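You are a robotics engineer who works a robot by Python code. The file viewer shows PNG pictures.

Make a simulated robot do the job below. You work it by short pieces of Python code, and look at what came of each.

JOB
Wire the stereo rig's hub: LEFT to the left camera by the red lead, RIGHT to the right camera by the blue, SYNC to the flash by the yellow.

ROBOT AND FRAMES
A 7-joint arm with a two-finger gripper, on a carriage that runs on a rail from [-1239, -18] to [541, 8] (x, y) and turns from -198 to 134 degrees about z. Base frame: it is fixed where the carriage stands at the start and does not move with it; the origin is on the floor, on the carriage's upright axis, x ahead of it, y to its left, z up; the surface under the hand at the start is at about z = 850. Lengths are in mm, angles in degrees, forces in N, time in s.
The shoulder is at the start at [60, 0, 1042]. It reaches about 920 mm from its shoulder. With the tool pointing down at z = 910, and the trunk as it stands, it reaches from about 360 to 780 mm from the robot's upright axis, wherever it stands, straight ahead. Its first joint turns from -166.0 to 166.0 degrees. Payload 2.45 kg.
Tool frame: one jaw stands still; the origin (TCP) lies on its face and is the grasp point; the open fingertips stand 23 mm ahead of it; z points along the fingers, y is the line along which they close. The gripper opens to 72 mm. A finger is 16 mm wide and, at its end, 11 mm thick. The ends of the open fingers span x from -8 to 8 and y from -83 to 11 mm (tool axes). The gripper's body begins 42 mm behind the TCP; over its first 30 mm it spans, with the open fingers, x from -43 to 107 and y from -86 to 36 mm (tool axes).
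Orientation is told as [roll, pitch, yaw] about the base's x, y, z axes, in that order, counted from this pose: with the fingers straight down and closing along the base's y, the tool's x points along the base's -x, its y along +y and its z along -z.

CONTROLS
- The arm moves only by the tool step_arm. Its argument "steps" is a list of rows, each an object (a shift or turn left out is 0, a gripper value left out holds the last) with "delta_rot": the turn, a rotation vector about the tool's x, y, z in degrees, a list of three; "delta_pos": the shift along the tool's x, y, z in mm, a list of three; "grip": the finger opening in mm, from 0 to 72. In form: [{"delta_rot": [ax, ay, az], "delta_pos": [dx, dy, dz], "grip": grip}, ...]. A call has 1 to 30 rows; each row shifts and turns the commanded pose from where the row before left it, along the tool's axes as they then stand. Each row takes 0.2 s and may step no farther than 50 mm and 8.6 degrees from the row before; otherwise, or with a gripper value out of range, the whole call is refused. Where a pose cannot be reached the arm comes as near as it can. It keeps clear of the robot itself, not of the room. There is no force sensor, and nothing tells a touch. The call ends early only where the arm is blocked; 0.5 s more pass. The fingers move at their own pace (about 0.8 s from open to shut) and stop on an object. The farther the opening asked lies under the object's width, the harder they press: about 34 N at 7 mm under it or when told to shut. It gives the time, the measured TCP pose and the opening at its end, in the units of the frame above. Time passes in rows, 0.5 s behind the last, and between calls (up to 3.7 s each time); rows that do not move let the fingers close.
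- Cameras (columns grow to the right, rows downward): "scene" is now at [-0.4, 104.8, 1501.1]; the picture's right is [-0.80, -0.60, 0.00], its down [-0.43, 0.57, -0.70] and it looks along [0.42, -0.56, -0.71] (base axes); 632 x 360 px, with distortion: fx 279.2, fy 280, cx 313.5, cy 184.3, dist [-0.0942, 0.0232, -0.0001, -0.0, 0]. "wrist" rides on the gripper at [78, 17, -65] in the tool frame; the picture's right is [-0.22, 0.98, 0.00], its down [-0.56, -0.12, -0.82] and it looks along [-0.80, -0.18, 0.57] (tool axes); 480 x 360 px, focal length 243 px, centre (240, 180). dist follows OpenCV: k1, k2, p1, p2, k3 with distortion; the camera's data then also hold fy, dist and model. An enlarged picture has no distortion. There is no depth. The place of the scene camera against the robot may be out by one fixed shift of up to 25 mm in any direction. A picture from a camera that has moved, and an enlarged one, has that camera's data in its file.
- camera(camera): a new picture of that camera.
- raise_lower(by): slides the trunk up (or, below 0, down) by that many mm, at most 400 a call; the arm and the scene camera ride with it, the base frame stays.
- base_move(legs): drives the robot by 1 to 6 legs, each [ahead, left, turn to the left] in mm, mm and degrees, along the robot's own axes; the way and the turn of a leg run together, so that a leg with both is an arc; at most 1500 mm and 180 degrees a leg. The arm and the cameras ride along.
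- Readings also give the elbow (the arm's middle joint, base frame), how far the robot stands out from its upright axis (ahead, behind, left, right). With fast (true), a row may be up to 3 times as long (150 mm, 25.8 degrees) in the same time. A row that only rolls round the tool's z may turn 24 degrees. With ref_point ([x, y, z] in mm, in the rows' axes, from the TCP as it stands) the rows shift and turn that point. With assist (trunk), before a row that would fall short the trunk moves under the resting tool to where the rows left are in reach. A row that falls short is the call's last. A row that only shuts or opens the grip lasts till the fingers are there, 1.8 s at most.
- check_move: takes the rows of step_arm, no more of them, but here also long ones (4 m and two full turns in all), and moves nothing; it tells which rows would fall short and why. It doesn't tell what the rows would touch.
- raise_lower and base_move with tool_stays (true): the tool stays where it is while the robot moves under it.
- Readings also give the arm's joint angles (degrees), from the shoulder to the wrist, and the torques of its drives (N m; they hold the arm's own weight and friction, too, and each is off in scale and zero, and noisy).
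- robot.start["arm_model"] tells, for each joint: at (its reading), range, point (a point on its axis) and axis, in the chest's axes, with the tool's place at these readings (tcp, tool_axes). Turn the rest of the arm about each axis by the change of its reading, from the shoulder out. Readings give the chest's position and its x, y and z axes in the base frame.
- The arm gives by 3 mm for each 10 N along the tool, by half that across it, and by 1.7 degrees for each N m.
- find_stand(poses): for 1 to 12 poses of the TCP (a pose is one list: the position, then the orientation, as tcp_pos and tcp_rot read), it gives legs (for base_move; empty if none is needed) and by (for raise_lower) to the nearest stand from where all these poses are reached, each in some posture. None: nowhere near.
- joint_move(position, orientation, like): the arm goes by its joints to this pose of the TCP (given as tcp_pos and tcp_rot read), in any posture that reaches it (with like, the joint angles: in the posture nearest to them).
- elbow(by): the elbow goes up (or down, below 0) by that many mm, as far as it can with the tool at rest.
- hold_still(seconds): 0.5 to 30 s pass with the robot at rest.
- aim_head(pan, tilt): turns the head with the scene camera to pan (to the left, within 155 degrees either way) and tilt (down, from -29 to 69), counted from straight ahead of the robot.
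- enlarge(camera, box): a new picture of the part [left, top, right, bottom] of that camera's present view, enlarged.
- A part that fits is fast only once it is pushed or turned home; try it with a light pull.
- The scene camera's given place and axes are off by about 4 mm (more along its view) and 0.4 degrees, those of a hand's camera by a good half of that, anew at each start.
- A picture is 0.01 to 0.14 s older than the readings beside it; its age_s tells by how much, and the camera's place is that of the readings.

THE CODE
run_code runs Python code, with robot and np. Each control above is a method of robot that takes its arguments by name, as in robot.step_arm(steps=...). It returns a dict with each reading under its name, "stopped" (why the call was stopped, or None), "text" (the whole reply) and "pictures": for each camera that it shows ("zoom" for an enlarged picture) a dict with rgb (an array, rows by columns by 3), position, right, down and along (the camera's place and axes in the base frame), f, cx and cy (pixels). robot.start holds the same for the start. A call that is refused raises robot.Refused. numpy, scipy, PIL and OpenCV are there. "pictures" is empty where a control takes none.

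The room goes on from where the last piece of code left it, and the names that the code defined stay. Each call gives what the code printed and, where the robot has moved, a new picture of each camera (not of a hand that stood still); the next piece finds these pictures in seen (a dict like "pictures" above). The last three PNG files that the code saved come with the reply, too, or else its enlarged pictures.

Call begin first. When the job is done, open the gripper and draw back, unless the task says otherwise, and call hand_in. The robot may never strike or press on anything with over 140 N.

Request:
begin()

```text
The code runs in /workdir/runs/start0.
time_s: 0.0
tcp_pos: [65.7, -429.4, 1206.4]
tcp_rot: [0.0, 0.0, -0.1]
opening: 71.9
joint angles: [89.5, 9.9, 0.4, 95.2, -26.3, 89.3, -115.4]
joint torques: [0.3, -13.26, -0.34, -10.25, 0.11, -0.08, 0.03]
elbow: [64.6, -108.7, 1434.0]
trunk travel left (down, up): [-525.0, 65.0]
robot x, y, heading: [-1.7, -0.2, 0.1]
stands out: [753.0, 1450.0, 218.0, 516.0]
chest position: [-0.9, 0.3, 1042.4]
chest axes: [[1.0, 0.0, 0.0], [0.0, 1.0, 0.0], [0.0, 0.0, 1.0]]
head pan, tilt: [-53.2, 45.3]
at 0 s; pictures: scene, wrist
```

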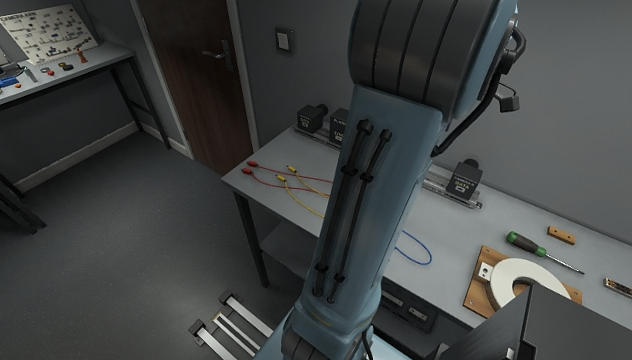

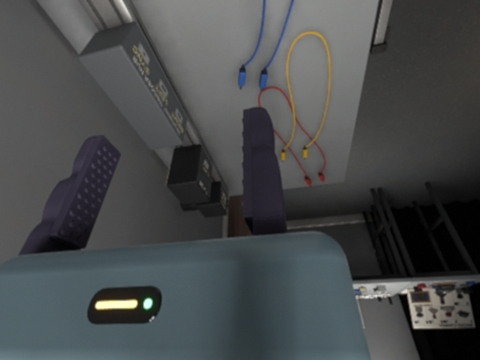

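```python
import json
s=robot.start
for k,v in s.items():
    if k=='pictures':
        for c,p in v.items():
            print(c,{a:(b if a!='rgb' else b.shape) for a,b in p.items()})
    else: print(k,v)
r=robot.enlarge(camera='wrist',box=[60,0,240,135])
r=robot.enlarge(camera='wrist',box=[120,90,360,270])
r=robot.enlarge(camera='scene',box=[220,80,380,220])
```

```text
stopped None
text time_s: 0.0
tcp_pos: [65.7, -429.4, 1206.4]
tcp_rot: [0.0, 0.0, -0.1]
opening: 71.9
joint angles: [89.5, 9.9, 0.4, 95.2, -26.3, 89.3, -115.4]
joint torques: [0.3, -13.26, -0.34, -10.25, 0.11, -0.08, 0.03]
elbow: [64.6, -108.7, 1434.0]
trunk travel left (down, up): [-525.0, 65.0]
robot x, y, heading: [-1.7, -0.2, 0.1]
stands out: [753.0, 1450.0, 218.0, 516.0]
chest position: [-0.9, 0.3, 1042.4]
chest axes: [[1.0, 0.0, 0.0], [0.0, 1.0, 0.0], [0.0, 0.0, 1.0]]
head pan, tilt: [-53.2, 45.3]
time_s 0.0
tcp_pos [65.7, -429.4, 1206.4]
tcp_rot [0.0, 0.0, -0.1]
opening 71.9
joint angles [89.5, 9.9, 0.4, 95.2, -26.3, 89.3, -115.4]
joint torques [0.3, -13.26, -0.34, -10.25, 0.11, -0.08, 0.03]
elbow [64.6, -108.7, 1434.0]
trunk travel left (down, up) [-525.0, 65.0]
robot x, y, heading [-1.7, -0.2, 0.1]
stands out [753.0, 1450.0, 218.0, 516.0]
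chest position [-0.9, 0.3, 1042.4]
chest axes [[1.0, 0.0, 0.0], [0.0, 1.0, 0.0], [0.0, 0.0, 1.0]]
head pan, tilt [-53.2, 45.3]
scene {'position': array([-4.0000e-01,  1.0480e+02,  1.5011e+03]), 'right': array([-0.8009, -0.5988,  0.    ]), 'down': array([-0.4253,  0.5689, -0.7039]), 'along': array([ 0.4215, -0.5637, -0.7103]), 'f': 279.2, 'cx': 313.5, 'cy': 184.3, 'fy': 280.0, 'dist': array([-0.0942,  0.0232, -0.0001, -0.    ,  0.    ]), 'model': 'radial', 'age_s': 0.029, 'rgb': (360, 632, 3)}
wrist {'position': array([ -11.8, -412.8, 1270.3]), 'right': array([0.2173, 0.9761, 0.001 ]), 'down': array([ 0.5584, -0.1252,  0.82  ]), 'along': array([ 0.8006, -0.1777, -0.5723]), 'f': 243.3, 'cx': 240.0, 'cy': 180.0, 'age_s': 0.041, 'rgb': (360, 480, 3)}
arm_model {'at': [89.48, 9.9, 0.35, 95.15, -26.34, 89.27, -115.39], 'range': [[-164.0, 164.0], [-84.0, 118.0], [-147.0, 147.0], [2.0, 147.0], [-164.0, 164.0], [-164.0, 164.0], [-172.0, 172.0]], 'point': [[60.0, 0.0, -168.4], [60.0, 0.0, 0.0], [60.2, -20.9, 119.9], [61.2, -107.5, 393.3], [62.9, -217.6, 403.3], [66.2, -430.4, 346.0], [66.2, -430.4, 276.0]], 'axis': [[0.0, 0.0, -1.0], [1.0, 0.0091, 0.0], [0.0016, -0.172, 0.9851], [0.9999, 0.0152, 0.0011], [0.015, -0.9656, -0.2597], [0.7823, -0.3714, -0.5001], [0.0001, -0.0001, -1.0]], 'slides': [False, False, False, False, False, False, False], 'tcp': [66.2, -430.4, 164.4], 'tool_axes': [[-1.0, 0.0, -0.0001], [0.0, 1.0, -0.0001], [0.0001, -0.0001, -1.0]]}
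at 0 s; pictures: 002_zoom.png, 003_zoom.png, 004_zoom.png
```

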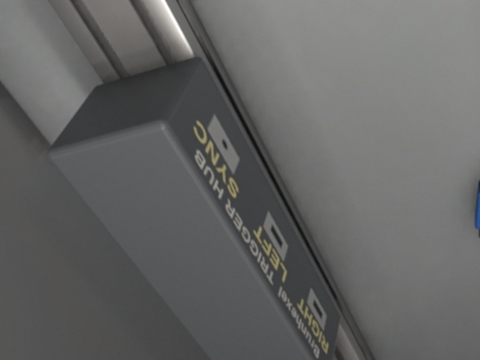

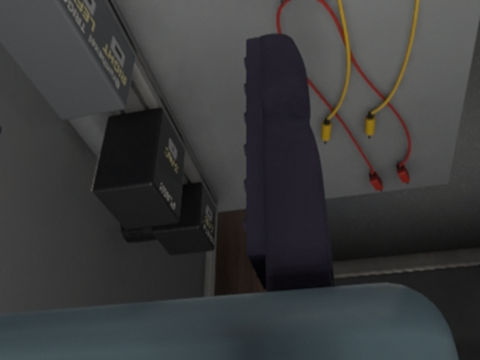

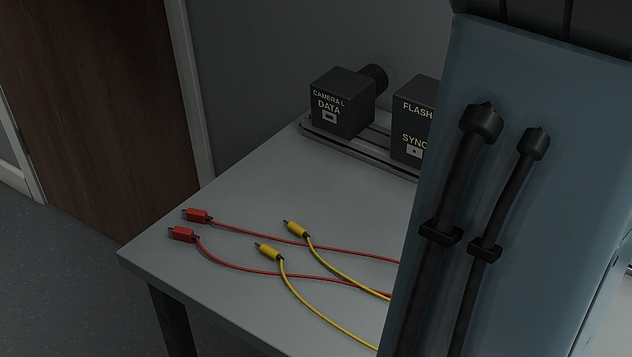

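```python
import numpy as np, cv2
from scipy.spatial.transform import Rotation as Rot
from PIL import Image
np.set_printoptions(precision=2,suppress=True,linewidth=160)
R0=np.diag([-1.,1,-1])
def Rof(rpy): return Rot.from_euler('xyz',rpy,degrees=True).as_matrix()@R0
def rpyof(R): return Rot.from_matrix(R@R0.T).as_euler('xyz',degrees=True)
S={'last':robot.start}
def upd(r):
    if 'tcp_pos' in r: S['last']=r
    return r
def pose():
    r=S['last']; return np.array(r['tcp_pos'],float),Rof(r['tcp_rot'])
def rows_to(p0,Ra,p1,Rb,step=40,ang=7.5,grip=None):
    rv=Rot.from_matrix(Ra.T@Rb).as_rotvec()
    n=max(1,int(np.ceil(np.linalg.norm(p1-p0)/step-1e-6)),int(np.ceil(np.degrees(np.linalg.norm(rv))/ang-1e-6)))
    rows=[];Rc=Ra.copy()
    for i in range(n):
        d=Rc.T@((p1-p0)/n)
        row={'delta_pos':d.tolist(),'delta_rot':np.degrees(rv/n).tolist()}
        if grip is not None: row['grip']=grip
        rows.append(row); Rc=Rc@Rot.from_rotvec(rv/n).as_matrix()
    return rows
def brief(r):
    print('t',r.get('time_s'),'pos',r.get('tcp_pos'),'rot',r.get('tcp_rot'),'open',r.get('opening'),'stopped',r.get('stopped'))
    print('   q',r.get('joint angles'),'tq',r.get('joint torques'))
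def goto(p,rpy=None,step=40,ang=7.5,grip=None,quiet=False):
    p0,Ra=pose(); Rb=Ra if rpy is None else (Rof(rpy) if np.ndim(rpy)==1 else rpy)
    rows=rows_to(p0,Ra,np.array(p,float),Rb,step,ang,grip)
    for i in range(0,len(rows),30):
        r=upd(robot.step_arm(steps=rows[i:i+30]))
        if r['stopped']: print(r['text']); break
    if not quiet: brief(r)
    return r
def ray(pic,u,v):
    if 'dist' in pic and pic['dist'] is not None and np.any(pic['dist']):
        K=np.array([[pic['f'],0,pic['cx']],[0,pic.get('fy',pic['f']),pic['cy']],[0,0,1]])
        x,y=cv2.undistortPoints(np.array([[[u,v]]],float),K,np.array(pic['dist']))[0,0]
    else:
        x=(u-pic['cx'])/pic['f']; y=(v-pic['cy'])/pic.get('fy',pic['f'])
    d=pic['along']+x*pic['right']+y*pic['down']
    return np.array(pic['position'],float),d/np.linalg.norm(d)
def onplane(pic,u,v,ax,val):
    o,d=ray(pic,u,v); return o+d*(val-o[ax])/d[ax]
def proj(pic,P):
    d=np.array(P,float)-pic['position']; z=d@pic['along']; x=d@pic['right']/z; y=d@pic['down']/z
    if 'dist' in pic and pic['dist'] is not None and np.any(pic['dist']):
        k1,k2,p1,p2,k3=pic['dist']; r2=x*x+y*y; s=1+k1*r2+k2*r2*r2+k3*r2**3
        x,y=x*s+2*p1*x*y+p2*(r2+2*x*x),y*s+p1*(r2+2*y*y)+2*p2*x*y
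    return np.array([pic['cx']+pic['f']*x,pic['cy']+pic.get('fy',pic['f'])*y])
def tri(obs):
    A=np.zeros((3,3));b=np.zeros(3)
    for pic,u,v in obs:
        o,d=ray(pic,u,v);M=np.eye(3)-np.outer(d,d);A+=M;b+=M@o
    P=np.linalg.solve(A,b)
    return P,[np.round(proj(pic,P)-[u,v],1).tolist() for pic,u,v in obs]
PIC={}
PIC['s0']=robot.start['pictures']['scene'];PIC['w0']=robot.start['pictures']['wrist']
for nm,uv in dict(red1=(252,163),red2=(247,171),y1=(292,169),y2=(281,178),corner=(222,179),rigL=(297,131),rigR=(481,207),blue=(431,262)).items():
    print(nm,onplane(PIC['s0'],*uv,2,850))
for nm,uv in dict(b1=(242,76),b2=(263,78),y1=(283,155),y2=(305,153),r1=(308,180),r2=(321,177)).items():
    print(nm,onplane(PIC['w0'],*uv,2,855))
r=goto([65,-330,1150],[0,0,-90])
```

```text
red1 [ 625.76 -365.93  850.  ]
red2 [ 609.27 -325.74  850.  ]
y1 [ 490.47 -426.95  850.  ]
y2 [ 491.3 -370.3  850. ]
corner [ 648.76 -246.83  850.  ]
rigL [ 621.81 -615.34  850.  ]
rigR [ -94.57 -646.37  850.  ]
blue [ -32.26 -367.3   850.  ]
b1 [ 241.89 -465.08  855.  ]
b2 [ 254.36 -427.73  855.  ]
y1 [ 482.74 -407.94  855.  ]
y2 [ 487.22 -352.06  855.  ]
r1 [ 613.55 -343.75  855.  ]
r2 [ 606.11 -306.63  855.  ]
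t 2.9 pos [65.1, -329.9, 1147.6] rot [-0.2, 0.1, -90.0] open 71.9 stopped None
   q [82.8, -1.8, -6.0, 119.7, -20.8, 73.0, -18.9] tq [0.1, -8.44, -0.57, -9.41, 0.05, -0.02, 0.06]
at 3 s; pictures: scene, wrist
```

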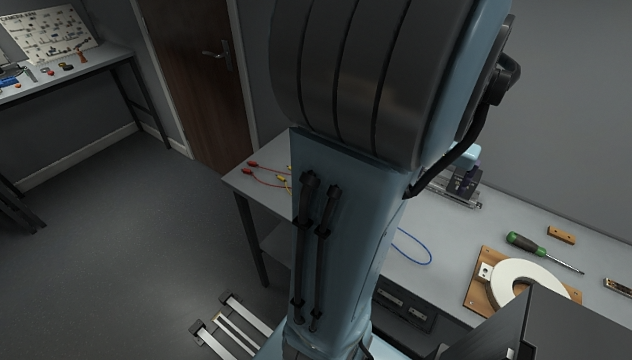

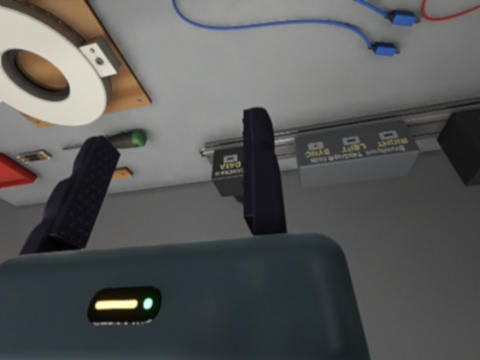

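```python
PIC['w1']=seen['wrist']
r=goto([-80,-350,1150],[0,0,-90])
r=upd(robot.base_move(legs=[[260,0,0]],tool_stays=True)); print(r['text'])
r=upd(robot.aim_head(pan=-85,tilt=45)); print(r['text'])
```

```text
t 4.2 pos [-83.5, -351.4, 1152.6] rot [0.2, 0.0, -89.7] open 71.9 stopped None
   q [93.8, 5.1, -19.7, 111.4, -19.1, 75.4, -45.6] tq [0.29, -10.29, -0.89, -9.74, -0.06, -0.09, 0.07]
time_s: 10.0
tcp_pos: [-80.4, -352.0, 1153.3]
tcp_rot: [0.0, 0.0, -89.7]
opening: 71.9
joint angles: [123.2, 27.8, -23.7, 80.0, -14.8, 88.7, -83.7]
joint torques: [0.3, -18.65, -2.51, -9.99, 0.03, -0.12, 0.04]
elbow: [189.3, -172.7, 1386.5]
trunk travel left (down, up): [-525.0, 65.0]
robot x, y, heading: [257.6, 3.0, 0.4]
stands out: [492.0, 1710.0, 219.0, 416.0]
chest position: [259.5, 4.1, 1043.2]
chest axes: [[1.0, 0.0045, 0.0], [-0.0045, 1.0, 0.0002], [0.0, -0.0002, 1.0]]
head pan, tilt: [-53.2, 45.3]
time_s: 11.3
tcp_pos: [-80.3, -351.8, 1153.3]
tcp_rot: [0.0, 0.0, -89.7]
opening: 71.9
joint angles: [123.2, 27.8, -23.7, 80.0, -14.8, 88.7, -83.7]
joint torques: [0.34, -18.81, -2.55, -10.11, 0.05, -0.09, 0.03]
elbow: [189.3, -172.7, 1386.5]
trunk travel left (down, up): [-525.0, 65.0]
robot x, y, heading: [257.6, 3.0, 0.4]
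stands out: [492.0, 1710.0, 218.0, 416.0]
chest position: [259.6, 4.3, 1043.2]
chest axes: [[1.0, 0.0045, 0.0], [-0.0045, 1.0, 0.0], [0.0, 0.0, 1.0]]
head pan, tilt: [-85.1, 45.1]
at 11 s; pictures: scene, wrist
```

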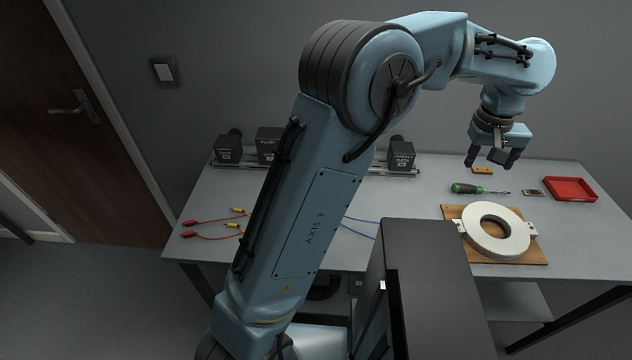

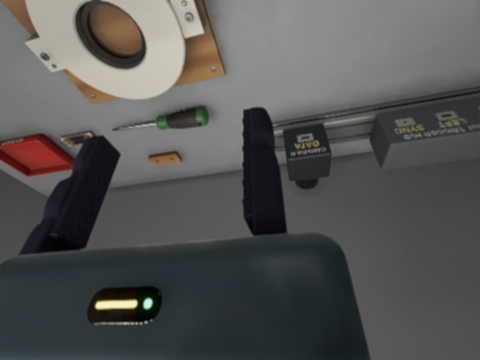

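```python
PIC['w2']=seen['wrist'];PIC['s2']=seen['scene']
print(seen['scene']['position'])
r=upd(robot.base_move(legs=[[0,0,-90]],tool_stays=True)); print(r['text'])
r=upd(robot.aim_head(pan=-5,tilt=45)); print(r['pictures']['scene']['position'] if r['pictures'] else None)
```

```text
[ 208.3   88.8 1501.8]
time_s: 24.7
tcp_pos: [-95.7, -335.6, 1152.2]
tcp_rot: [-0.2, 0.0, -92.3]
opening: 71.9
joint angles: [57.7, 14.5, 10.7, 98.7, -25.5, 79.0, -68.8]
joint torques: [0.07, -14.83, 0.13, -9.67, 0.1, -0.16, 0.06]
elbow: [139.6, -131.2, 1427.6]
trunk travel left (down, up): [-525.0, 65.0]
robot x, y, heading: [260.1, 6.3, -92.5]
stands out: [416.0, 228.0, 497.0, 1713.0]
chest position: [259.7, 4.3, 1043.1]
chest axes: [[-0.044, -0.999, 0.0001], [0.999, -0.044, 0.0], [0.0, 0.0001, 1.0]]
head pan, tilt: [-85.1, 45.1]
None
at 27 s; pictures: scene, wrist
```

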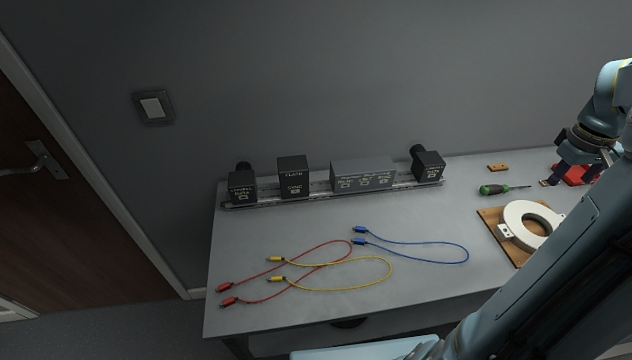

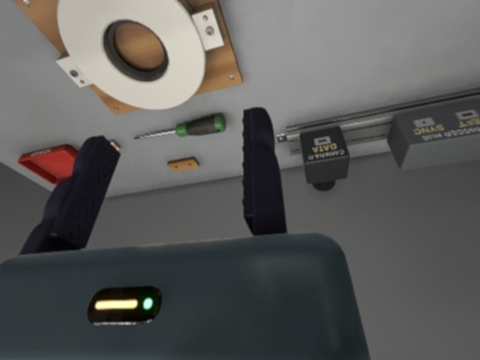

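```python
PIC['w3']=seen['wrist'];PIC['s3']=seen['scene']
print({k:v for k,v in seen['scene'].items() if k!='rgb'})
def zoom(cam,box,name=None):
    r=robot.enlarge(camera=cam,box=[float(b) for b in box]); p=r['pictures']['zoom']
    if name: PIC[name]=p
    return p
zoom('scene',[215,145,325,215],'z3a');zoom('scene',[320,135,450,208],'z3b');zoom('scene',[205,205,485,320],'z3c')
print({k:(v if k!='rgb' else v.shape) for k,v in PIC['z3a'].items()})
```

```text
{'position': array([ 434. ,  -43.2, 1501.7]), 'right': array([-0.99,  0.13,  0.  ]), 'down': array([ 0.09,  0.7 , -0.71]), 'along': array([-0.09, -0.7 , -0.71]), 'f': 279.2, 'cx': 313.5, 'cy': 184.3, 'fy': 280.0, 'dist': array([-0.09,  0.02, -0.  , -0.  ,  0.  ]), 'model': 'radial', 'age_s': 0.021}
{'position': array([ 434. ,  -43.2, 1501.7]), 'right': array([-0.99,  0.13,  0.  ]), 'down': array([ 0.09,  0.7 , -0.71]), 'along': array([-0.09, -0.7 , -0.71]), 'f': 1410.5, 'cx': 539.0, 'cy': 200.7, 'age_s': 0.021, 'rgb': (357, 632, 3)}
at 27 s; pictures: 014_zoom.png, 015_zoom.png, 016_zoom.png
```

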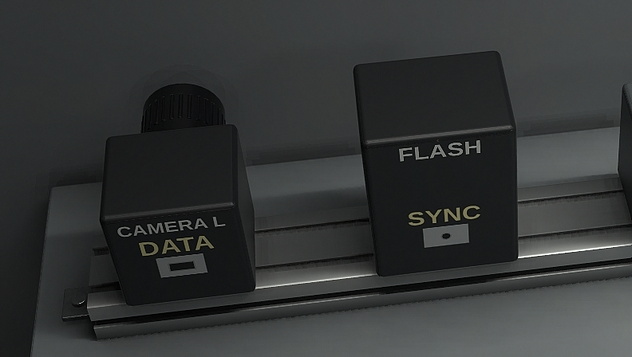

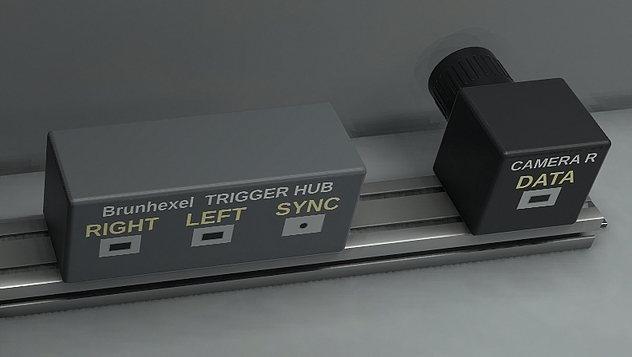

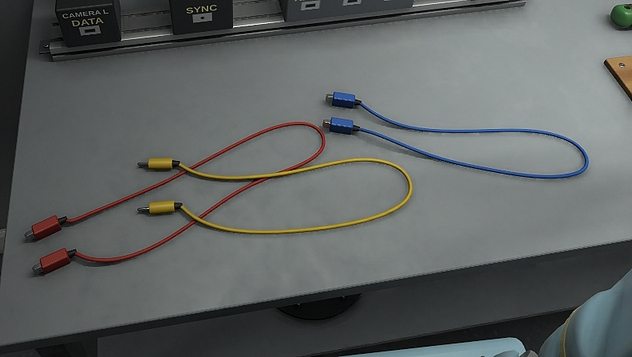

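```python
za,zb,zc=PIC['z3a'],PIC['z3b'],PIC['z3c']
print('camR',tri([(zb,539,198),(PIC['w3'],322,140),(PIC['w2'],305,137),(PIC['w1'],231,158)]))
print('hubSYNC',tri([(zb,304,226),(PIC['w3'],424,122),(PIC['w2'],405,122),(PIC['w1'],316,146)]))
print('hubLEFT',tri([(zb,212,236),(PIC['w3'],467,115),(PIC['w2'],446,115),(PIC['w1'],351,141)]))
print('hubRIGHT',tri([(zb,120,246),(PIC['w1'],388,135)]))
for nm,uv in dict(r1=(45,228),r2=(54,261),y1=(160,164),y2=(161,208),b1=(343,100),b2=(341,126)).items():
    print(nm,onplane(zc,*uv,2,855))
r=goto([200,-400,1050],[0,0,-90])
```

```text
camR (array([ -14.8 , -608.67,  906.12]), [[-0.9, 14.7], [0.6, 1.5], [-0.5, 2.2], [-0.1, 1.5]])
hubSYNC (array([ 145.77, -601.99,  911.11]), [[-0.2, 11.6], [0.7, 1.2], [-0.6, 2.0], [-0.2, 1.1]])
hubLEFT (array([ 205.6 , -601.06,  911.52]), [[0.1, 11.1], [0.5, 0.5], [-0.6, 2.8], [-0.1, 0.9]])
hubRIGHT (array([ 264.89, -601.45,  913.45]), [[-0.3, 7.5], [-0.2, 2.7]])
r1 [ 611.16 -362.38  855.  ]
r2 [ 598.17 -324.23  855.  ]
y1 [ 482.1  -424.73  855.  ]
y2 [ 483.03 -368.77  855.  ]
b1 [ 241.17 -486.69  855.  ]
b2 [ 253.66 -448.1   855.  ]
t 28.7 pos [200.0, -399.4, 1049.0] rot [0.0, 0.0, -90.2] open 71.9 stopped None
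   q [28.3, 9.2, 23.6, 127.7, -18.9, 51.3, -16.8] tq [0.51, -10.85, 0.34, -8.23, 0.11, -0.06, -0.02]
at 29 s; pictures: scene, wrist
```

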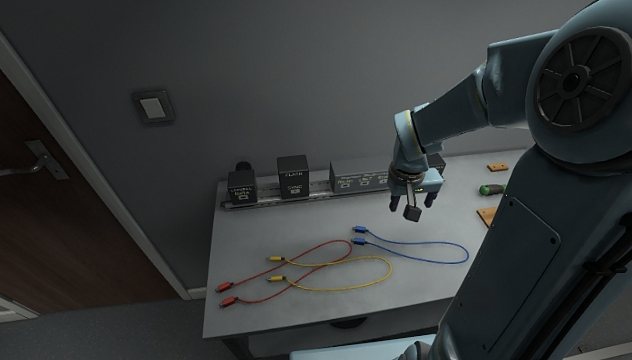

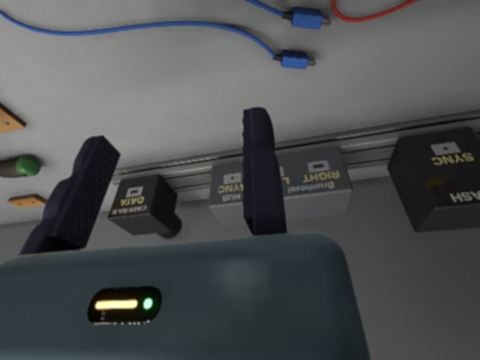

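```python
PIC['w4']=seen['wrist']
print({k:v for k,v in seen['wrist'].items() if k!='rgb'})
zoom('wrist',[255,0,355,75],'z4a');zoom('wrist',[280,140,360,200],'z4b');zoom('wrist',[400,120,480,180],'z4c')
print({k:(v if k!='rgb' else v.shape) for k,v in PIC['z4a'].items()})
print(repr(PIC['z4a']['right']),PIC['z4a']['right'].tolist(),PIC['z4a']['position'].tolist())
```

```text
{'position': array([ 219.2, -323.6, 1112.7]), 'right': array([ 0.98, -0.22, -0.  ]), 'down': array([-0.13, -0.56,  0.82]), 'along': array([-0.18, -0.8 , -0.57]), 'f': 243.3, 'cx': 240.0, 'cy': 180.0, 'age_s': 0.029}
{'position': array([ 219.2, -323.6, 1112.7]), 'right': array([ 0.98, -0.22, -0.  ]), 'down': array([-0.13, -0.56,  0.82]), 'along': array([-0.18, -0.8 , -0.57]), 'f': 1168.1, 'cx': -72.0, 'cy': 864.0, 'age_s': 0.029, 'rgb': (360, 480, 3)}
array([ 0.98, -0.22, -0.  ]) [0.9754, -0.2205, -0.0013] [219.2, -323.6, 1112.7]
at 29 s; pictures: 019_zoom.png, 020_zoom.png, 021_zoom.png
```

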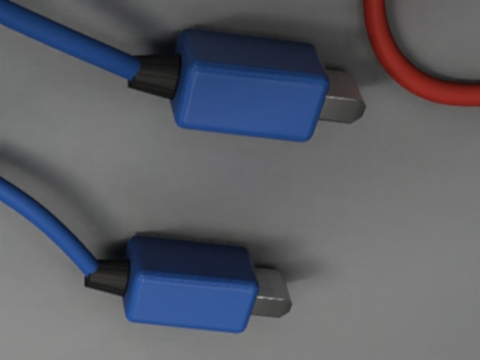

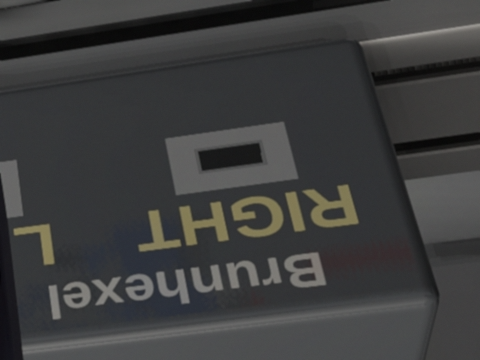

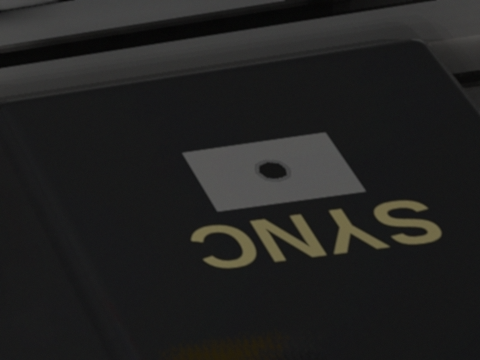

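```python
def snap(name=None,cam='wrist'):
    p=robot.camera(camera=cam)['pictures'][cam]
    p['tcp']=pose()
    if name: PIC[name]=p
    return p
def zoomP(base,P,half,name=None,cam='wrist'):
    u,v=proj(base,P); H,W=base['rgb'].shape[:2]
    hw=half; hh=half*H/W
    u=np.clip(u,hw,W-hw); v=np.clip(v,hh,H-hh)
    p=zoom(cam,[round(u-hw),round(v-hh),round(u-hw)+round(2*hw),round(v-hh)+round(2*hh)],name); p['tcp']=pose(); return p
def save(img,fn): Image.fromarray(np.asarray(img).astype(np.uint8)).save(fn)
def gam(img,g=0.6): return (255*(np.asarray(img)/255.)**g).astype(np.uint8)
print('flash',tri([(za,446,236),(PIC['z4c'],272,171)]))
print('hubRIGHT',tri([(PIC['z4b'],231,157),(PIC['w1'],388,135)]))
r=goto([200,-520,950],[0,0,-90])
w=snap('w5'); print({k:v for k,v in robot.camera(camera='wrist').items() if k!='pictures'})
zoomP(w,[265,-601,912],40,'z5a');zoomP(w,[146,-601,912],40,'z5b')
```

```text
flash (array([ 414.22, -598.72,  912.67]), [[-1.3, 7.4], [-6.1, 20.6]])
hubRIGHT (array([ 265.13, -597.54,  910.46]), [[0.7, 1.2], [-0.1, -0.2]])
t 30.0 pos [200.5, -520.9, 950.7] rot [0.1, 0.2, -89.7] open 71.9 stopped None
   q [19.7, 33.0, 20.3, 111.6, -29.2, 44.8, -2.9] tq [-0.07, -18.23, 1.18, -7.34, 0.02, -0.01, 0.07]
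{'stopped': None, 'text': 'taken', 'taken': ''}
at 30 s; pictures: scene, wrist, 025_zoom.png, 026_zoom.png
```

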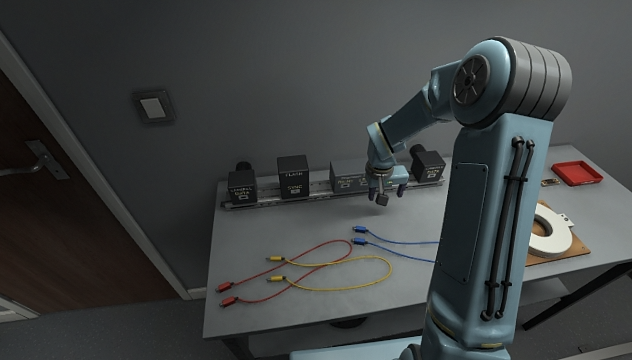

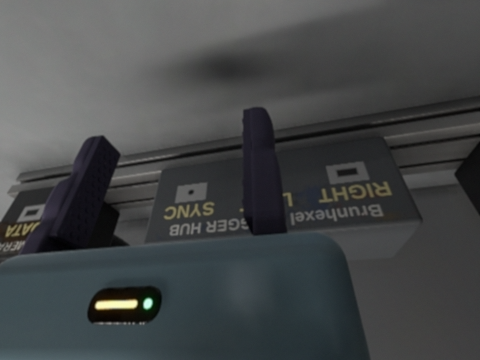

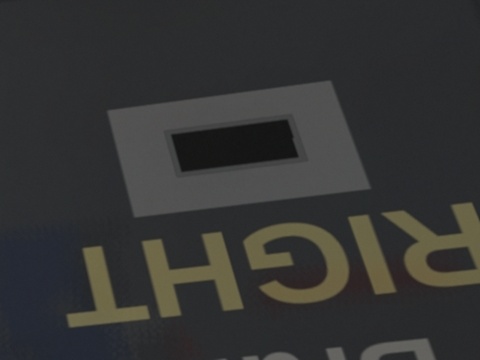

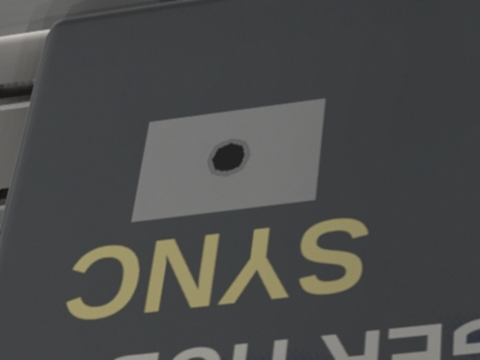

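```python
from scipy import ndimage as ndi
from scipy.optimize import least_squares
def gray(p): return p['rgb'].astype(float).mean(2)
def refine_edge(g,a,b,w=4,trim=0.15,n=30):
    a=np.array(a,float);b=np.array(b,float);t=(b-a)/np.linalg.norm(b-a);nn=np.array([-t[1],t[0]])
    ss=np.arange(-w,w+.01,.25);pts=[];prof=[]
    for f in np.linspace(trim,1-trim,n):
        c=a+(b-a)*f;q=c[None]+ss[:,None]*nn
        v=ndi.map_coordinates(g,[q[:,1],q[:,0]],order=1,mode='nearest');prof.append(np.gradient(ndi.gaussian_filter1d(v,3)))
    prof=np.array(prof);m=prof.mean(0);sg=np.sign(m[np.argmax(np.abs(m))])
    for f,d in zip(np.linspace(trim,1-trim,n),prof*sg):
        k=np.argmax(d);wt=np.clip(d-0.5*d[k],0,None)*(np.abs(ss-ss[k])<3)
        if wt.sum()>0: pts.append(a+(b-a)*f+nn*(wt@ss/wt.sum()))
    pts=np.array(pts,np.float32);vx,vy,x0,y0=cv2.fitLine(pts,cv2.DIST_HUBER,0.3,.01,.01).ravel()
    res=np.abs((pts-[x0,y0])@np.array([-vy,vx]))
    return np.cross([x0,y0,1],[x0+vx,y0+vy,1]),float(np.percentile(res,85))
def refine_quad(g,q,w=4):
    q=np.array(q,float)
    for it in range(2):
        L=[refine_edge(g,q[i],q[(i+1)%4],w) for i in range(4)]
        q=np.array([(lambda h:h[:2]/h[2])(np.cross(L[i-1][0],L[i][0])) for i in range(4)])
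    return q,max(l[1] for l in L)
PW,PH=14.,9.
def plate_corners(C,hw=None,hh=None):
    hw=hw or PW;hh=hh or PH
    return np.array([C+np.array([sx*hw,0,sz*hh]) for sx,sz in[(-1,-1),(1,-1),(1,1),(-1,1)]])
def find_plate(p,C):
    g=cv2.GaussianBlur(gray(p),(0,0),1.0)
    C=np.array(C,float);pred=np.array([proj(p,c) for c in plate_corners(C)])
    big=np.array([proj(p,c) for c in plate_corners(C,PW+6,PH+4)])
    m=np.zeros(g.shape,np.uint8);cv2.fillPoly(m,[big.astype(np.int32)],1)
    rgb=cv2.GaussianBlur(p['rgb'].astype(float),(0,0),1.0)
    b=rgb[...,2]
    v=b[m>0]; lo,hi=np.percentile(v,35),np.percentile(v,85)
    bw=((b>(lo+hi)/2)).astype(np.uint8); bw=cv2.morphologyEx(bw,cv2.MORPH_OPEN,np.ones((3,3)))
    lab,n=ndi.label(bw); m2=np.zeros(g.shape,np.uint8);cv2.fillPoly(m2,[pred.astype(np.int32)],1)
    cnt=np.bincount(lab[m2>0],minlength=n+1);cnt[0]=0
    if cnt.max()==0: return None,99
    pts=np.argwhere(lab==cnt.argmax())[:,::-1].astype(np.float32)
    H=cv2.getPerspectiveTransform(pred.astype(np.float32),np.float32([[-1,-1],[1,-1],[1,1],[-1,1]]))
    u=cv2.perspectiveTransform(pts[None],H)[0]
    q=np.array([pts[np.argmax(u@np.array(s))] for s in[(-1,-1),(1,-1),(1,1),(-1,1)]])
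    try: return refine_quad(gray(p),q)
    except Exception as e: return None,99
for n,C in[('z5a',[265,-599,911]),('z5b',[146,-600,911])]:
    q,e=find_plate(PIC[n],C);print(q,e);print(np.array([onplane(PIC[n],*c,1,C[1]) for c in q]))
```

```text
[[106.58 110.01]
 [330.27  79.88]
 [370.67 188.48]
 [133.68 217.07]] 0.07108672708272934
[[ 251.6  -599.    900.61]
 [ 278.19 -599.    900.37]
 [ 278.14 -599.    916.74]
 [ 251.52 -599.    916.92]]
[[148.91 121.47]
 [325.23  97.77]
 [315.05 199.52]
 [130.6  221.82]] 0.07205461710691452
[[ 131.07 -600.    900.95]
 [ 157.11 -600.    900.72]
 [ 157.   -600.    916.96]
 [ 130.96 -600.    917.14]]
at 30 s; pictures: none, as the robot has not moved
```

```python
PW,PH=13.,8.
sc={n:onplane(p,u,v,2,909) for n,(p,u,v) in dict(camL=(za,182,268),flash=(za,446,236),R=(zb,120,246),L=(zb,212,236),S=(zb,304,226),camR=(zb,539,198)).items()}
sh=np.array([265,-599,908.7])-sc['R']; print(sh)
SOCK={n:v+sh for n,v in sc.items()}; print(SOCK)
OCC=np.zeros((360,480),np.uint8)
for poly in ([(240,105),(273,105),(291,236),(247,236)],[(83,134),(105,132),(124,152),(88,252),(15,258)],[(0,257),(330,229),(350,255),(372,360),(0,360)]):
    cv2.fillPoly(OCC,[np.array(poly,np.int32)],1)
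def visible(w,C):
    if (C-w['position'])@w['along']<30: return False
    q=np.array([proj(w,c) for c in plate_corners(C,PW+2,PH+2)])
    if q.min()<2 or q[:,0].max()>477 or q[:,1].max()>357: return False
    m=np.zeros_like(OCC);cv2.fillPoly(m,[q.astype(np.int32)],1)
    return not (m&OCC).any()
OBS=[]
def survey(tag,maxd=330,names=None):
    w=snap(tag);out=[]
    for n,C in SOCK.items():
        if names and n not in names: continue
        if np.linalg.norm(C-w['position'])>maxd or not visible(w,C): continue
        z=zoomP(w,C,40,tag+'_'+n);q,e=find_plate(z,C)
        if q is None or e>0.6: out.append((n,'bad',round(e,2)));continue
        P=np.array([onplane(z,*c,1,C[1]) for c in q]);wd=(P[1,0]+P[2,0]-P[0,0]-P[3,0])/2;ht=(P[2,2]+P[3,2]-P[0,2]-P[1,2])/2
        ok=abs(wd-26)<2.5 and abs(ht-16)<2
        if ok: OBS.append(dict(tag=tag,n=n,z=z,q=q,tcp=pose()))
        out.append((n,P.mean(0).round(1).tolist(),round(wd,1),round(ht,1),round(e,2),ok))
    print(tag,out)
survey('a0')
for i,(p,rpy) in enumerate([([230,-540,930],[0,0,-90]),([170,-500,960],[0,0,-70]),([100,-520,950],[0,0,-110]),([10,-540,930],[0,0,-90]),([-60,-520,950],[0,0,-90])]):
    goto(p,rpy,quiet=True);upd(robot.hold_still(seconds=0.5));survey('a%d'%(i+1))
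```

```text
[ 2.98 13.   -0.3 ]
{'camL': array([ 566.26, -589.78,  908.7 ]), 'flash': array([ 415.83, -594.88,  908.7 ]), 'R': array([ 265. , -599. ,  908.7]), 'L': array([ 205.12, -600.02,  908.7 ]), 'S': array([ 144.33, -601.06,  908.7 ]), 'camR': array([ -16.26, -606.  ,  908.7 ])}
a0 [('R', [264.9, -599.0, 908.7], np.float64(26.6), np.float64(16.3), 0.09, np.True_), ('S', [143.5, -601.1, 908.2], np.float64(26.2), np.float64(16.3), 0.08, np.True_)]
a1 [('R', [262.9, -599.0, 909.9], np.float64(26.4), np.float64(16.3), 0.1, np.True_), ('S', [142.1, -601.1, 909.4], np.float64(26.0), np.float64(16.3), 0.04, np.True_)]
a2 [('R', [265.2, -599.0, 906.8], np.float64(26.9), np.float64(16.5), 0.11, np.True_), ('S', [143.4, -601.1, 906.1], np.float64(26.5), np.float64(16.4), 0.1, np.True_)]
a3 [('S', [142.0, -601.1, 906.7], np.float64(26.5), np.float64(16.4), 0.06, np.True_), ('camR', [-22.3, -606.0, 904.9], np.float64(26.4), np.float64(16.6), 0.14, np.True_)]
a4 []
a5 [('camR', [-15.4, -606.0, 907.0], np.float64(27.1), np.float64(16.7), 0.08, np.True_)]
at 38 s; pictures: scene, wrist, 044_zoom.png, 045_zoom.png, 052_zoom.png
```

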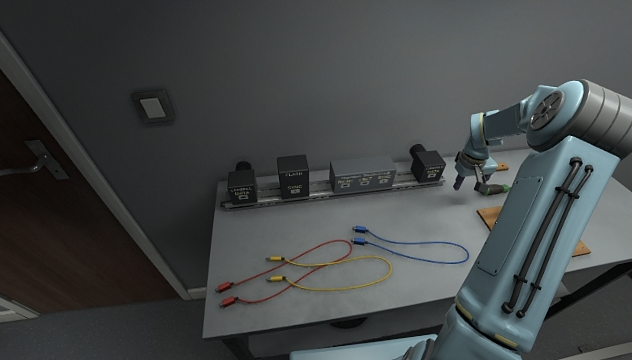

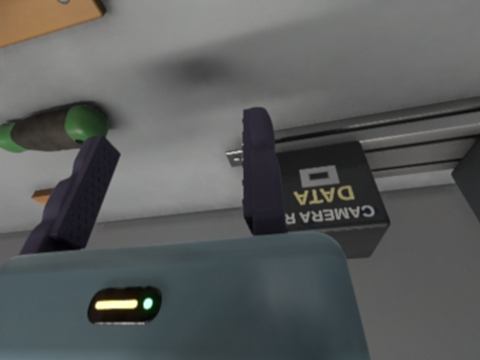

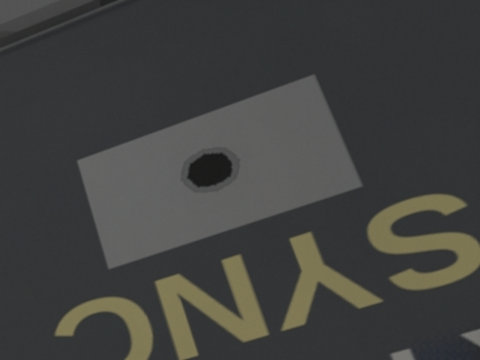

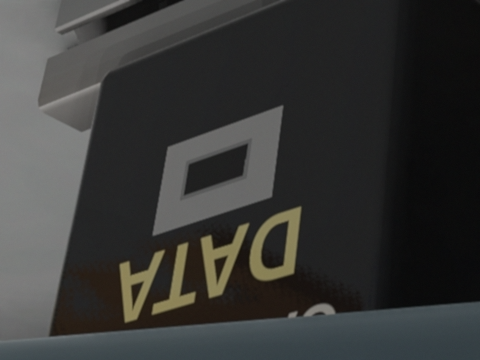

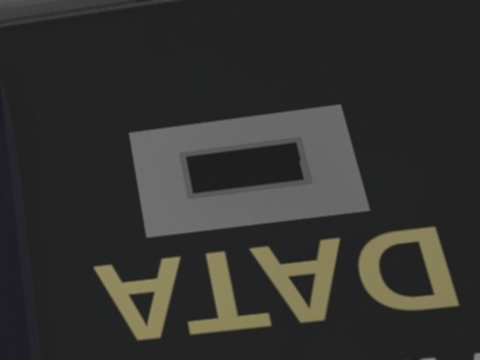

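```python
P2=[([40,-480,960],[0,0,-90]),([60,-470,990],[-15,0,-90]),([150,-535,930],[0,0,-90]),([180,-450,1000],[0,15,-90]),([250,-470,980],[15,0,-90]),([300,-520,950],[0,0,-90]),([330,-480,1000],[0,0,-120]),([360,-535,935],[0,0,-90]),([400,-460,970],[0,-15,-70]),([455,-530,935],[0,0,-90]),([510,-525,935],[0,0,-90]),([520,-440,1000],[0,0,-105]),([605,-525,935],[0,0,-90])]
import io,contextlib
for i,(p,rpy) in enumerate(P2):
    r=goto(p,rpy,quiet=True)
    if r['stopped']: break
    upd(robot.hold_still(seconds=0.5));survey('b%d'%i)
brief(S['last'])
```

```text
b0 [('S', [144.0, -601.1, 909.5], np.float64(26.7), np.float64(16.4), 0.09, np.True_), ('camR', [-18.4, -606.0, 907.6], np.float64(26.5), np.float64(16.6), 0.14, np.True_)]
b1 [('S', [143.0, -601.1, 907.7], np.float64(26.6), np.float64(16.4), 0.14, np.True_), ('camR', [-19.4, -606.0, 905.8], np.float64(26.4), np.float64(16.6), 0.18, np.True_)]
b2 [('L', [203.3, -600.0, 907.6], np.float64(26.8), np.float64(16.5), 0.07, np.True_)]
b3 [('R', [263.6, -599.0, 906.2], np.float64(26.6), np.float64(16.4), 0.15, np.True_)]
b4 [('flash', [414.1, -594.9, 911.2], np.float64(26.6), np.float64(16.2), 0.08, np.True_), ('L', [204.3, -600.0, 909.4], np.float64(26.2), np.float64(16.2), 0.07, np.True_), ('S', [144.1, -601.1, 909.1], np.float64(26.0), np.float64(16.2), 0.05, np.True_)]
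b5 [('flash', [413.4, -594.9, 910.5], np.float64(26.4), np.float64(16.1), 0.09, np.True_), ('R', [263.6, -599.0, 908.9], np.float64(26.0), np.float64(16.2), 0.09, np.True_), ('L', [203.6, -600.0, 908.7], np.float64(25.8), np.float64(16.2), 0.08, np.True_)]
b6 [('flash', [412.6, -594.9, 910.7], np.float64(26.1), np.float64(16.1), 0.04, np.True_), ('L', [202.3, -600.0, 909.4], np.float64(25.8), np.float64(16.2), 0.19, np.True_)]
b7 [('flash', [412.5, -594.9, 910.9], np.float64(26.3), np.float64(16.1), 0.07, np.True_), ('R', [261.2, -599.0, 909.1], np.float64(26.1), np.float64(16.3), 0.08, np.True_)]
b8 [('camL', [562.5, -589.8, 910.5], np.float64(26.4), np.float64(16.1), 0.11, np.True_)]
b9 [('flash', [413.4, -594.9, 910.8], np.float64(25.8), np.float64(16.1), 0.09, np.True_)]
b10 [('camL', [563.4, -589.8, 912.3], np.float64(25.6), np.float64(15.7), 0.07, np.True_), ('flash', [415.6, -594.9, 910.0], np.float64(25.6), np.float64(16.0), 0.09, np.True_)]
b11 [('camL', [563.7, -589.8, 911.7], np.float64(25.9), np.float64(16.0), 0.09, np.True_), ('flash', [414.0, -594.9, 909.5], np.float64(26.0), np.float64(16.3), 0.22, np.True_)]
b12 [('camL', [565.5, -589.8, 912.7], np.float64(25.2), np.float64(15.7), 0.08, np.True_)]
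t 58.9 pos [607.7, -525.1, 939.0] rot [0.0, -0.2, -90.1] open 71.9 stopped None
   q [-30.0, 45.8, 15.3, 85.6, -30.1, 58.8, 31.7] tq [0.49, -23.66, 1.47, -8.33, 0.11, 0.09, 0.05]
at 59 s; pictures: scene, wrist, 110_zoom.png, 111_zoom.png, 115_zoom.png
```

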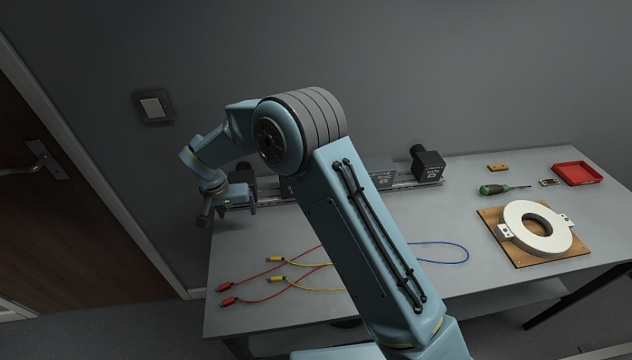

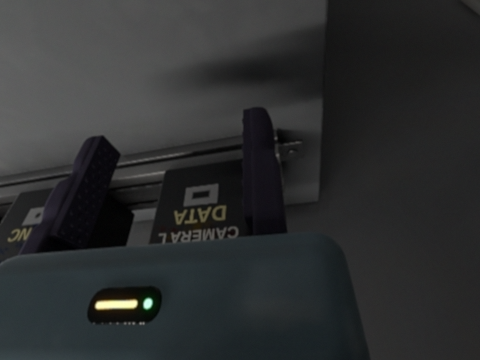

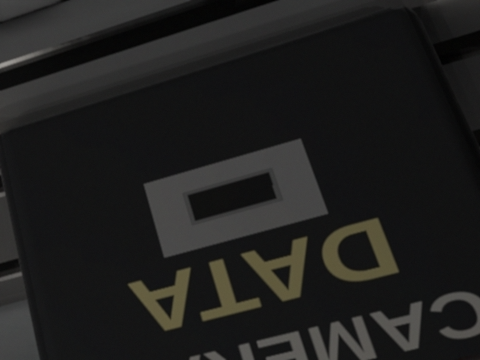

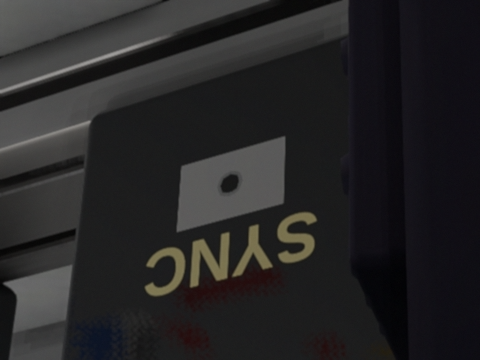

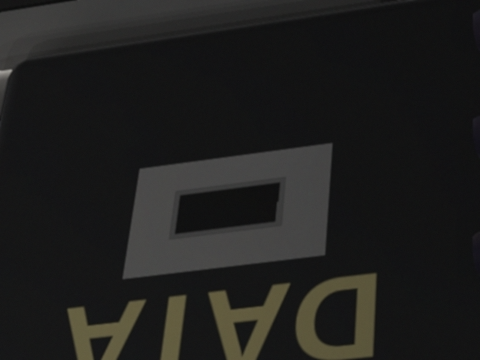

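```python
def camR_(p): 
    M=np.array([p['right'],p['down'],p['along']]).T; U,_,Vt=np.linalg.svd(M); return U@Vt
# nominal mount from readings
Ts=[];Rs=[]
for o in OBS:
    p,R=o['tcp'];Ts.append(R.T@(o['z']['position']-p));Rs.append(Rot.from_matrix(R.T@camR_(o['z'])).as_rotvec())
print(np.mean(Ts,0),np.std(Ts,0),np.degrees(np.mean(Rs,0)),np.degrees(np.std(Rs,0)))
TM=np.mean(Ts,0);RM=Rot.from_rotvec(np.array(Rs)).mean().as_matrix()
names=list(SOCK)
def plateP(C,yaw,hw=13,hh=8):
    e=np.array([np.cos(yaw),np.sin(yaw),0]);return np.array([C+sx*hw*e+np.array([0,0,sz*hh]) for sx,sz in[(-1,-1),(1,-1),(1,1),(-1,1)]])
def bundle(OBS,sp=0.3,sr=0.1,verbose=True,freesize=False):
    tags=sorted({o['tag'] for o in OBS})
    def res(x,split=False):
        dt,dr=x[:3],x[3:6];sk=x[9:33].reshape(6,4);pn=x[33:].reshape(-1,6);out=[]
        for o in OBS:
            z=o['z'];k=tags.index(o['tag']);j=names.index(o['n'])
            Rc=camR_(z);tp=o['tcp'][0];Rn=Rot.from_rotvec(np.radians(pn[k,3:])).as_matrix()
            pos=tp+Rn@(z['position']+Rc@dt-tp)+pn[k,:3];Rc=Rn@Rc@Rot.from_rotvec(np.radians(dr)).as_matrix()
            P=(plateP(sk[j,:3],np.radians(sk[j,3]),13+x[6],8+x[7])-pos)@Rc
            f=z['f']*(1+x[8]/100)
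            uv=np.c_[z['cx']+f*P[:,0]/P[:,2],z['cy']+f*P[:,1]/P[:,2]]
            out.append((uv-(o['q']+0.5)).ravel()/0.3)
        out=np.concatenate(out)
        if split: return out*0.3,pn
        return np.r_[out,pn[:,:3].ravel()/sp,pn[:,3:].ravel()/sr,dt/2.5,dr/0.3,x[6:8]/(0.3 if freesize else 0.001),x[8]/(1 if freesize else 0.001)]
    x0=np.r_[np.zeros(9),np.array([np.r_[SOCK[n],1.7] for n in names]).ravel(),np.zeros(6*len(tags))]
    s=least_squares(res,x0,loss='soft_l1',f_scale=2);x=s.x
    cov=np.linalg.inv(s.jac.T@s.jac);sd=np.sqrt(np.diag(cov))
    if verbose:
        e,pn=res(x,True);print('rms px',e.std(),'max',np.abs(e).max(),'pose noise',pn.std(0))
        print('mount',x[:6],'sd',sd[:6],'size,f',x[6:9])
        for j,n in enumerate(names): print(n,x[9+4*j:13+4*j],sd[9+4*j:13+4*j])
    return x
xb=bundle(OBS);xb2=bundle(OBS,freesize=True)
```

```text
[ 77.65  18.09 -64.57] [0.78 0.57 1.09] [-39.12 -48.76  93.69] [0.08 0.07 0.08]
rms px 0.21486464540487538 max 0.8363609088660269 pose noise [1.19 0.52 0.62 0.07 0.07 0.09]
mount [-0.84  2.06 -2.14 -0.21 -0.37  0.01] sd [0.49 0.9  0.69 0.05 0.04 0.04] size,f [ 0.  0. -0.]
camL [ 559.75 -591.62  914.21    0.7 ] [0.49 0.56 1.01 0.11]
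flash [ 410.4  -593.97  913.82    0.67] [0.46 0.54 1.01 0.08]
R [ 261.18 -596.06  913.74    0.68] [0.47 0.54 1.   0.08]
L [ 201.7  -596.47  913.94    0.65] [0.46 0.57 0.99 0.1 ]
S [ 141.96 -597.54  913.72    0.77] [0.46 0.54 1.01 0.08]
camR [ -16.72 -599.63  913.9     0.83] [0.48 0.57 1.02 0.11]
rms px 0.09974290572908748 max 0.45911307178593574 pose noise [0.44 0.43 0.67 0.09 0.05 0.05]
mount [-0.76  1.07 -2.57  0.09 -0.39 -0.06] sd [0.49 0.8  0.69 0.06 0.04 0.04] size,f [0.11 0.12 0.1 ]
camL [ 562.01 -591.93  911.46    0.74] [0.48 0.48 0.92 0.11]
flash [ 411.81 -593.91  911.31    0.72] [0.46 0.46 0.91 0.07]
R [ 261.51 -596.1   911.22    0.74] [0.47 0.45 0.9  0.08]
L [ 201.5  -596.72  911.32    0.72] [0.46 0.48 0.9  0.1 ]
S [ 141.32 -597.68  911.18    0.76] [0.46 0.45 0.91 0.08]
camR [ -18.57 -599.67  911.37    0.82] [0.49 0.49 0.92 0.11]
at 59 s; pictures: none, as the robot has not moved
```

```python
MOUNT=xb2[:6].copy();PW,PH=13+xb2[6],8+xb2[7];FS=1+xb2[8]/100
SOCK={n:xb2[9+4*j:12+4*j].copy() for j,n in enumerate(names)};RYAW=0.75
def cor(p):
    q=dict(p);Rc=camR_(p);q['position']=p['position']+Rc@MOUNT[:3];Rc=Rc@Rot.from_rotvec(np.radians(MOUNT[3:])).as_matrix()
    q['right'],q['down'],q['along']=Rc.T;q['f']=p['f']*FS;q['cx']=p['cx']-0.5;q['cy']=p['cy']-0.5;return q
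pts=dict(camL=(za,182,268),flash=(za,446,236),R=(zb,120,246),L=(zb,212,236),S=(zb,304,226),camR=(zb,539,198))
def shf(p,s): q=dict(p);q['position']=p['position']+s;return q
f=least_squares(lambda s:np.concatenate([proj(shf(p,s),SOCK[n])-[u,v] for n,(p,u,v) in pts.items()]),np.zeros(3));SSH=f.x;print(SSH,f.fun)
def projN(pic,P):
    d=P-pic['position'];z=d@pic['along'];x=d@pic['right']/z;y=d@pic['down']/z
    if 'dist' in pic and np.any(pic['dist']):
        k1,k2,p1,p2,k3=pic['dist'];r2=x*x+y*y;s=1+k1*r2+k2*r2*r2;x,y=x*s,y*s
    return pic['cx']+pic['f']*x,pic['cy']+pic.get('fy',pic['f'])*y,z
def plan(pics,x0,x1,y0,y1,z,sc,grid=50,g=0.7):
    # picture: right = -x, up = -y (as seen from the robot)
    xs=x1-(np.arange(int((x1-x0)*sc))+.5)/sc;ys=y0+(np.arange(int((y1-y0)*sc))+.5)/sc
    X,Y=np.meshgrid(xs,ys);P=np.dstack([X,Y,np.full_like(X,z)]);out=np.zeros(X.shape+(3,),np.uint8)
    for p in (pics if isinstance(pics,list) else [pics]):
        u,v,d=projN(p,P);H,W=p['rgb'].shape[:2];m=(u>=0)&(u<=W-1)&(v>=0)&(v<=H-1)&(d>0)
        im=cv2.remap(np.ascontiguousarray(p['rgb']),u.astype(np.float32),v.astype(np.float32),cv2.INTER_CUBIC);out[m]=im[m]
    out=gam(out,g).copy();ov=out.copy()
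    for x in np.arange(np.ceil(x0/grid)*grid,x1,grid):
        c=int((x1-x)*sc);cv2.line(ov,(c,0),(c,out.shape[0]),(0,255,0),1);cv2.putText(out,'%g'%x,(c+2,12),0,.4,(255,255,255),1);cv2.putText(ov,'%g'%x,(c+2,12),0,.4,(255,255,255),1)
    for y in np.arange(np.ceil(y0/grid)*grid,y1,grid):
        c=int((y-y0)*sc);cv2.line(ov,(0,c),(out.shape[1],c),(0,255,0),1);cv2.putText(out,'%g'%y,(2,c-2),0,.4,(255,255,255),1);cv2.putText(ov,'%g'%y,(2,c-2),0,.4,(255,255,255),1)
    return cv2.addWeighted(out,.75,ov,.25,0)
save(plan([shf(PIC['s3'],SSH),shf(zc,SSH)],-200,700,-640,-180,853,1.4),'plan0.png')
r=goto([560,-400,980],[0,0,-45],quiet=True)
r=goto([560,-345,930],[0,0,10])
upd(robot.hold_still(seconds=0.5));w=snap('r0')
```

```text
[-1.23 14.18  1.16] [-0.07 -5.73 -0.45 -1.47 -0.4   0.96  0.21  1.24 -0.45  1.53  1.24  4.39]
t 62.8 pos [559.5, -344.2, 930.7] rot [0.1, -0.2, 9.8] open 71.9 stopped None
   q [-19.3, 34.4, 38.3, 122.7, -47.9, 40.4, -28.2] tq [0.51, -16.36, 3.25, -6.91, 0.15, 0.07, 0.04]
at 63 s; pictures: scene, wrist, plan0.png
```

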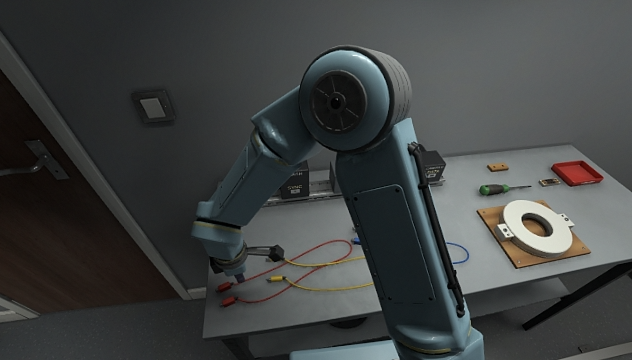

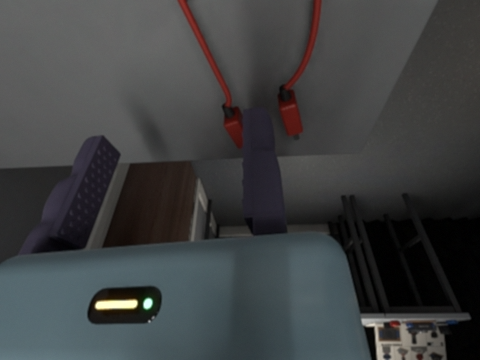

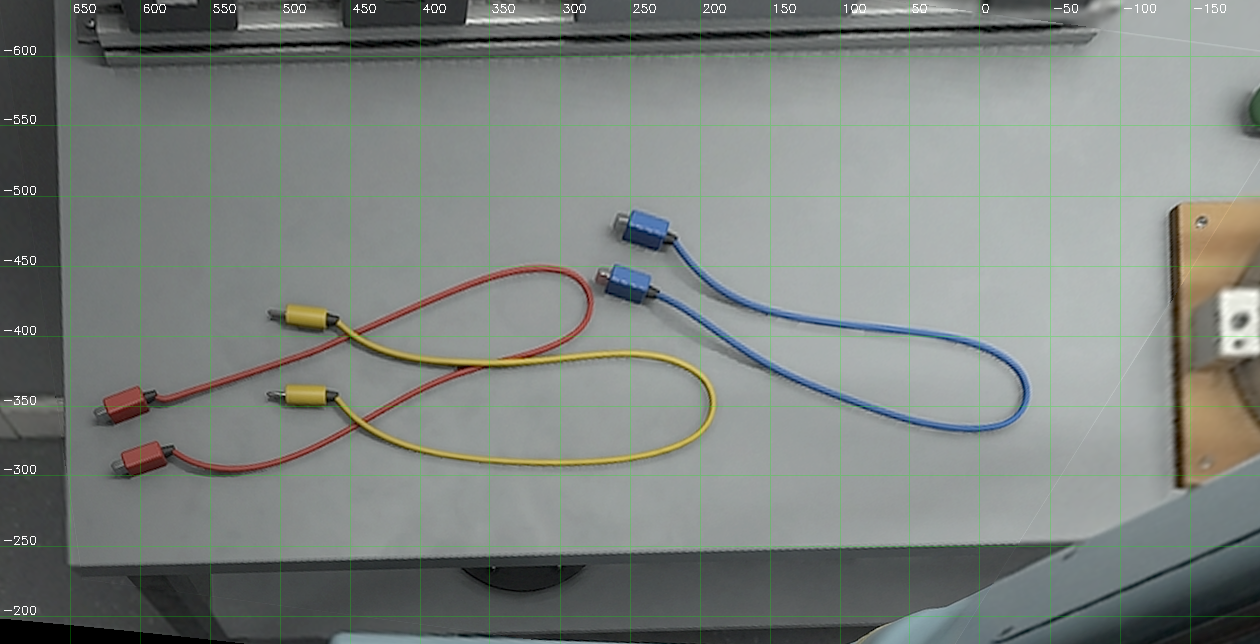

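```python
goto([520,-400,990],[0,0,-30],quiet=True)
B1=np.array([240,-477,857.])
views=[([205,-490,915],[0,0,-90]),([270,-445,915],[0,0,-170]),([235,-510,915],[0,0,-10])]
goto([205,-490,960],[0,0,-90],quiet=True)
for i,(p,rpy) in enumerate(views):
    goto(p,rpy);upd(robot.hold_still(seconds=0.5));w=snap('pb%d'%i);print(proj(w,B1))
    z=zoomP(w,B1,55,'pbz%d'%i);save(cv2.resize(gam(z['rgb'],.7),None,fx=2,fy=2,interpolation=cv2.INTER_CUBIC),'pb%d.png'%i)
```

```text
t 68.1 pos [204.0, -490.3, 916.7] rot [-0.2, -0.2, -90.4] open 71.9 stopped None
   q [16.0, 33.1, 14.9, 119.4, -25.7, 34.0, 0.5] tq [0.14, -17.53, 0.6, -7.03, -0.03, -0.01, 0.04]
[305.21  42.23]
t 71.3 pos [268.8, -442.1, 917.5] rot [0.2, -0.1, -169.8] open 71.9 stopped None
   q [-10.2, 28.3, -7.1, 128.9, 1.6, 26.6, 66.8] tq [0.6, -15.41, -0.45, -6.15, 0.06, 0.29, 0.0]
[294.47 121.49]
t 76.6 pos [236.8, -509.9, 915.0] rot [0.1, -0.1, -10.6] open 71.7 stopped None
   q [24.8, 38.5, 33.1, 115.7, -46.0, 41.8, -60.8] tq [-0.58, -18.49, 3.17, -7.38, 0.0, -0.12, -0.05]
[302.04  64.88]
at 77 s; pictures: scene, wrist, pb0.png, pb1.png, pb2.png
```

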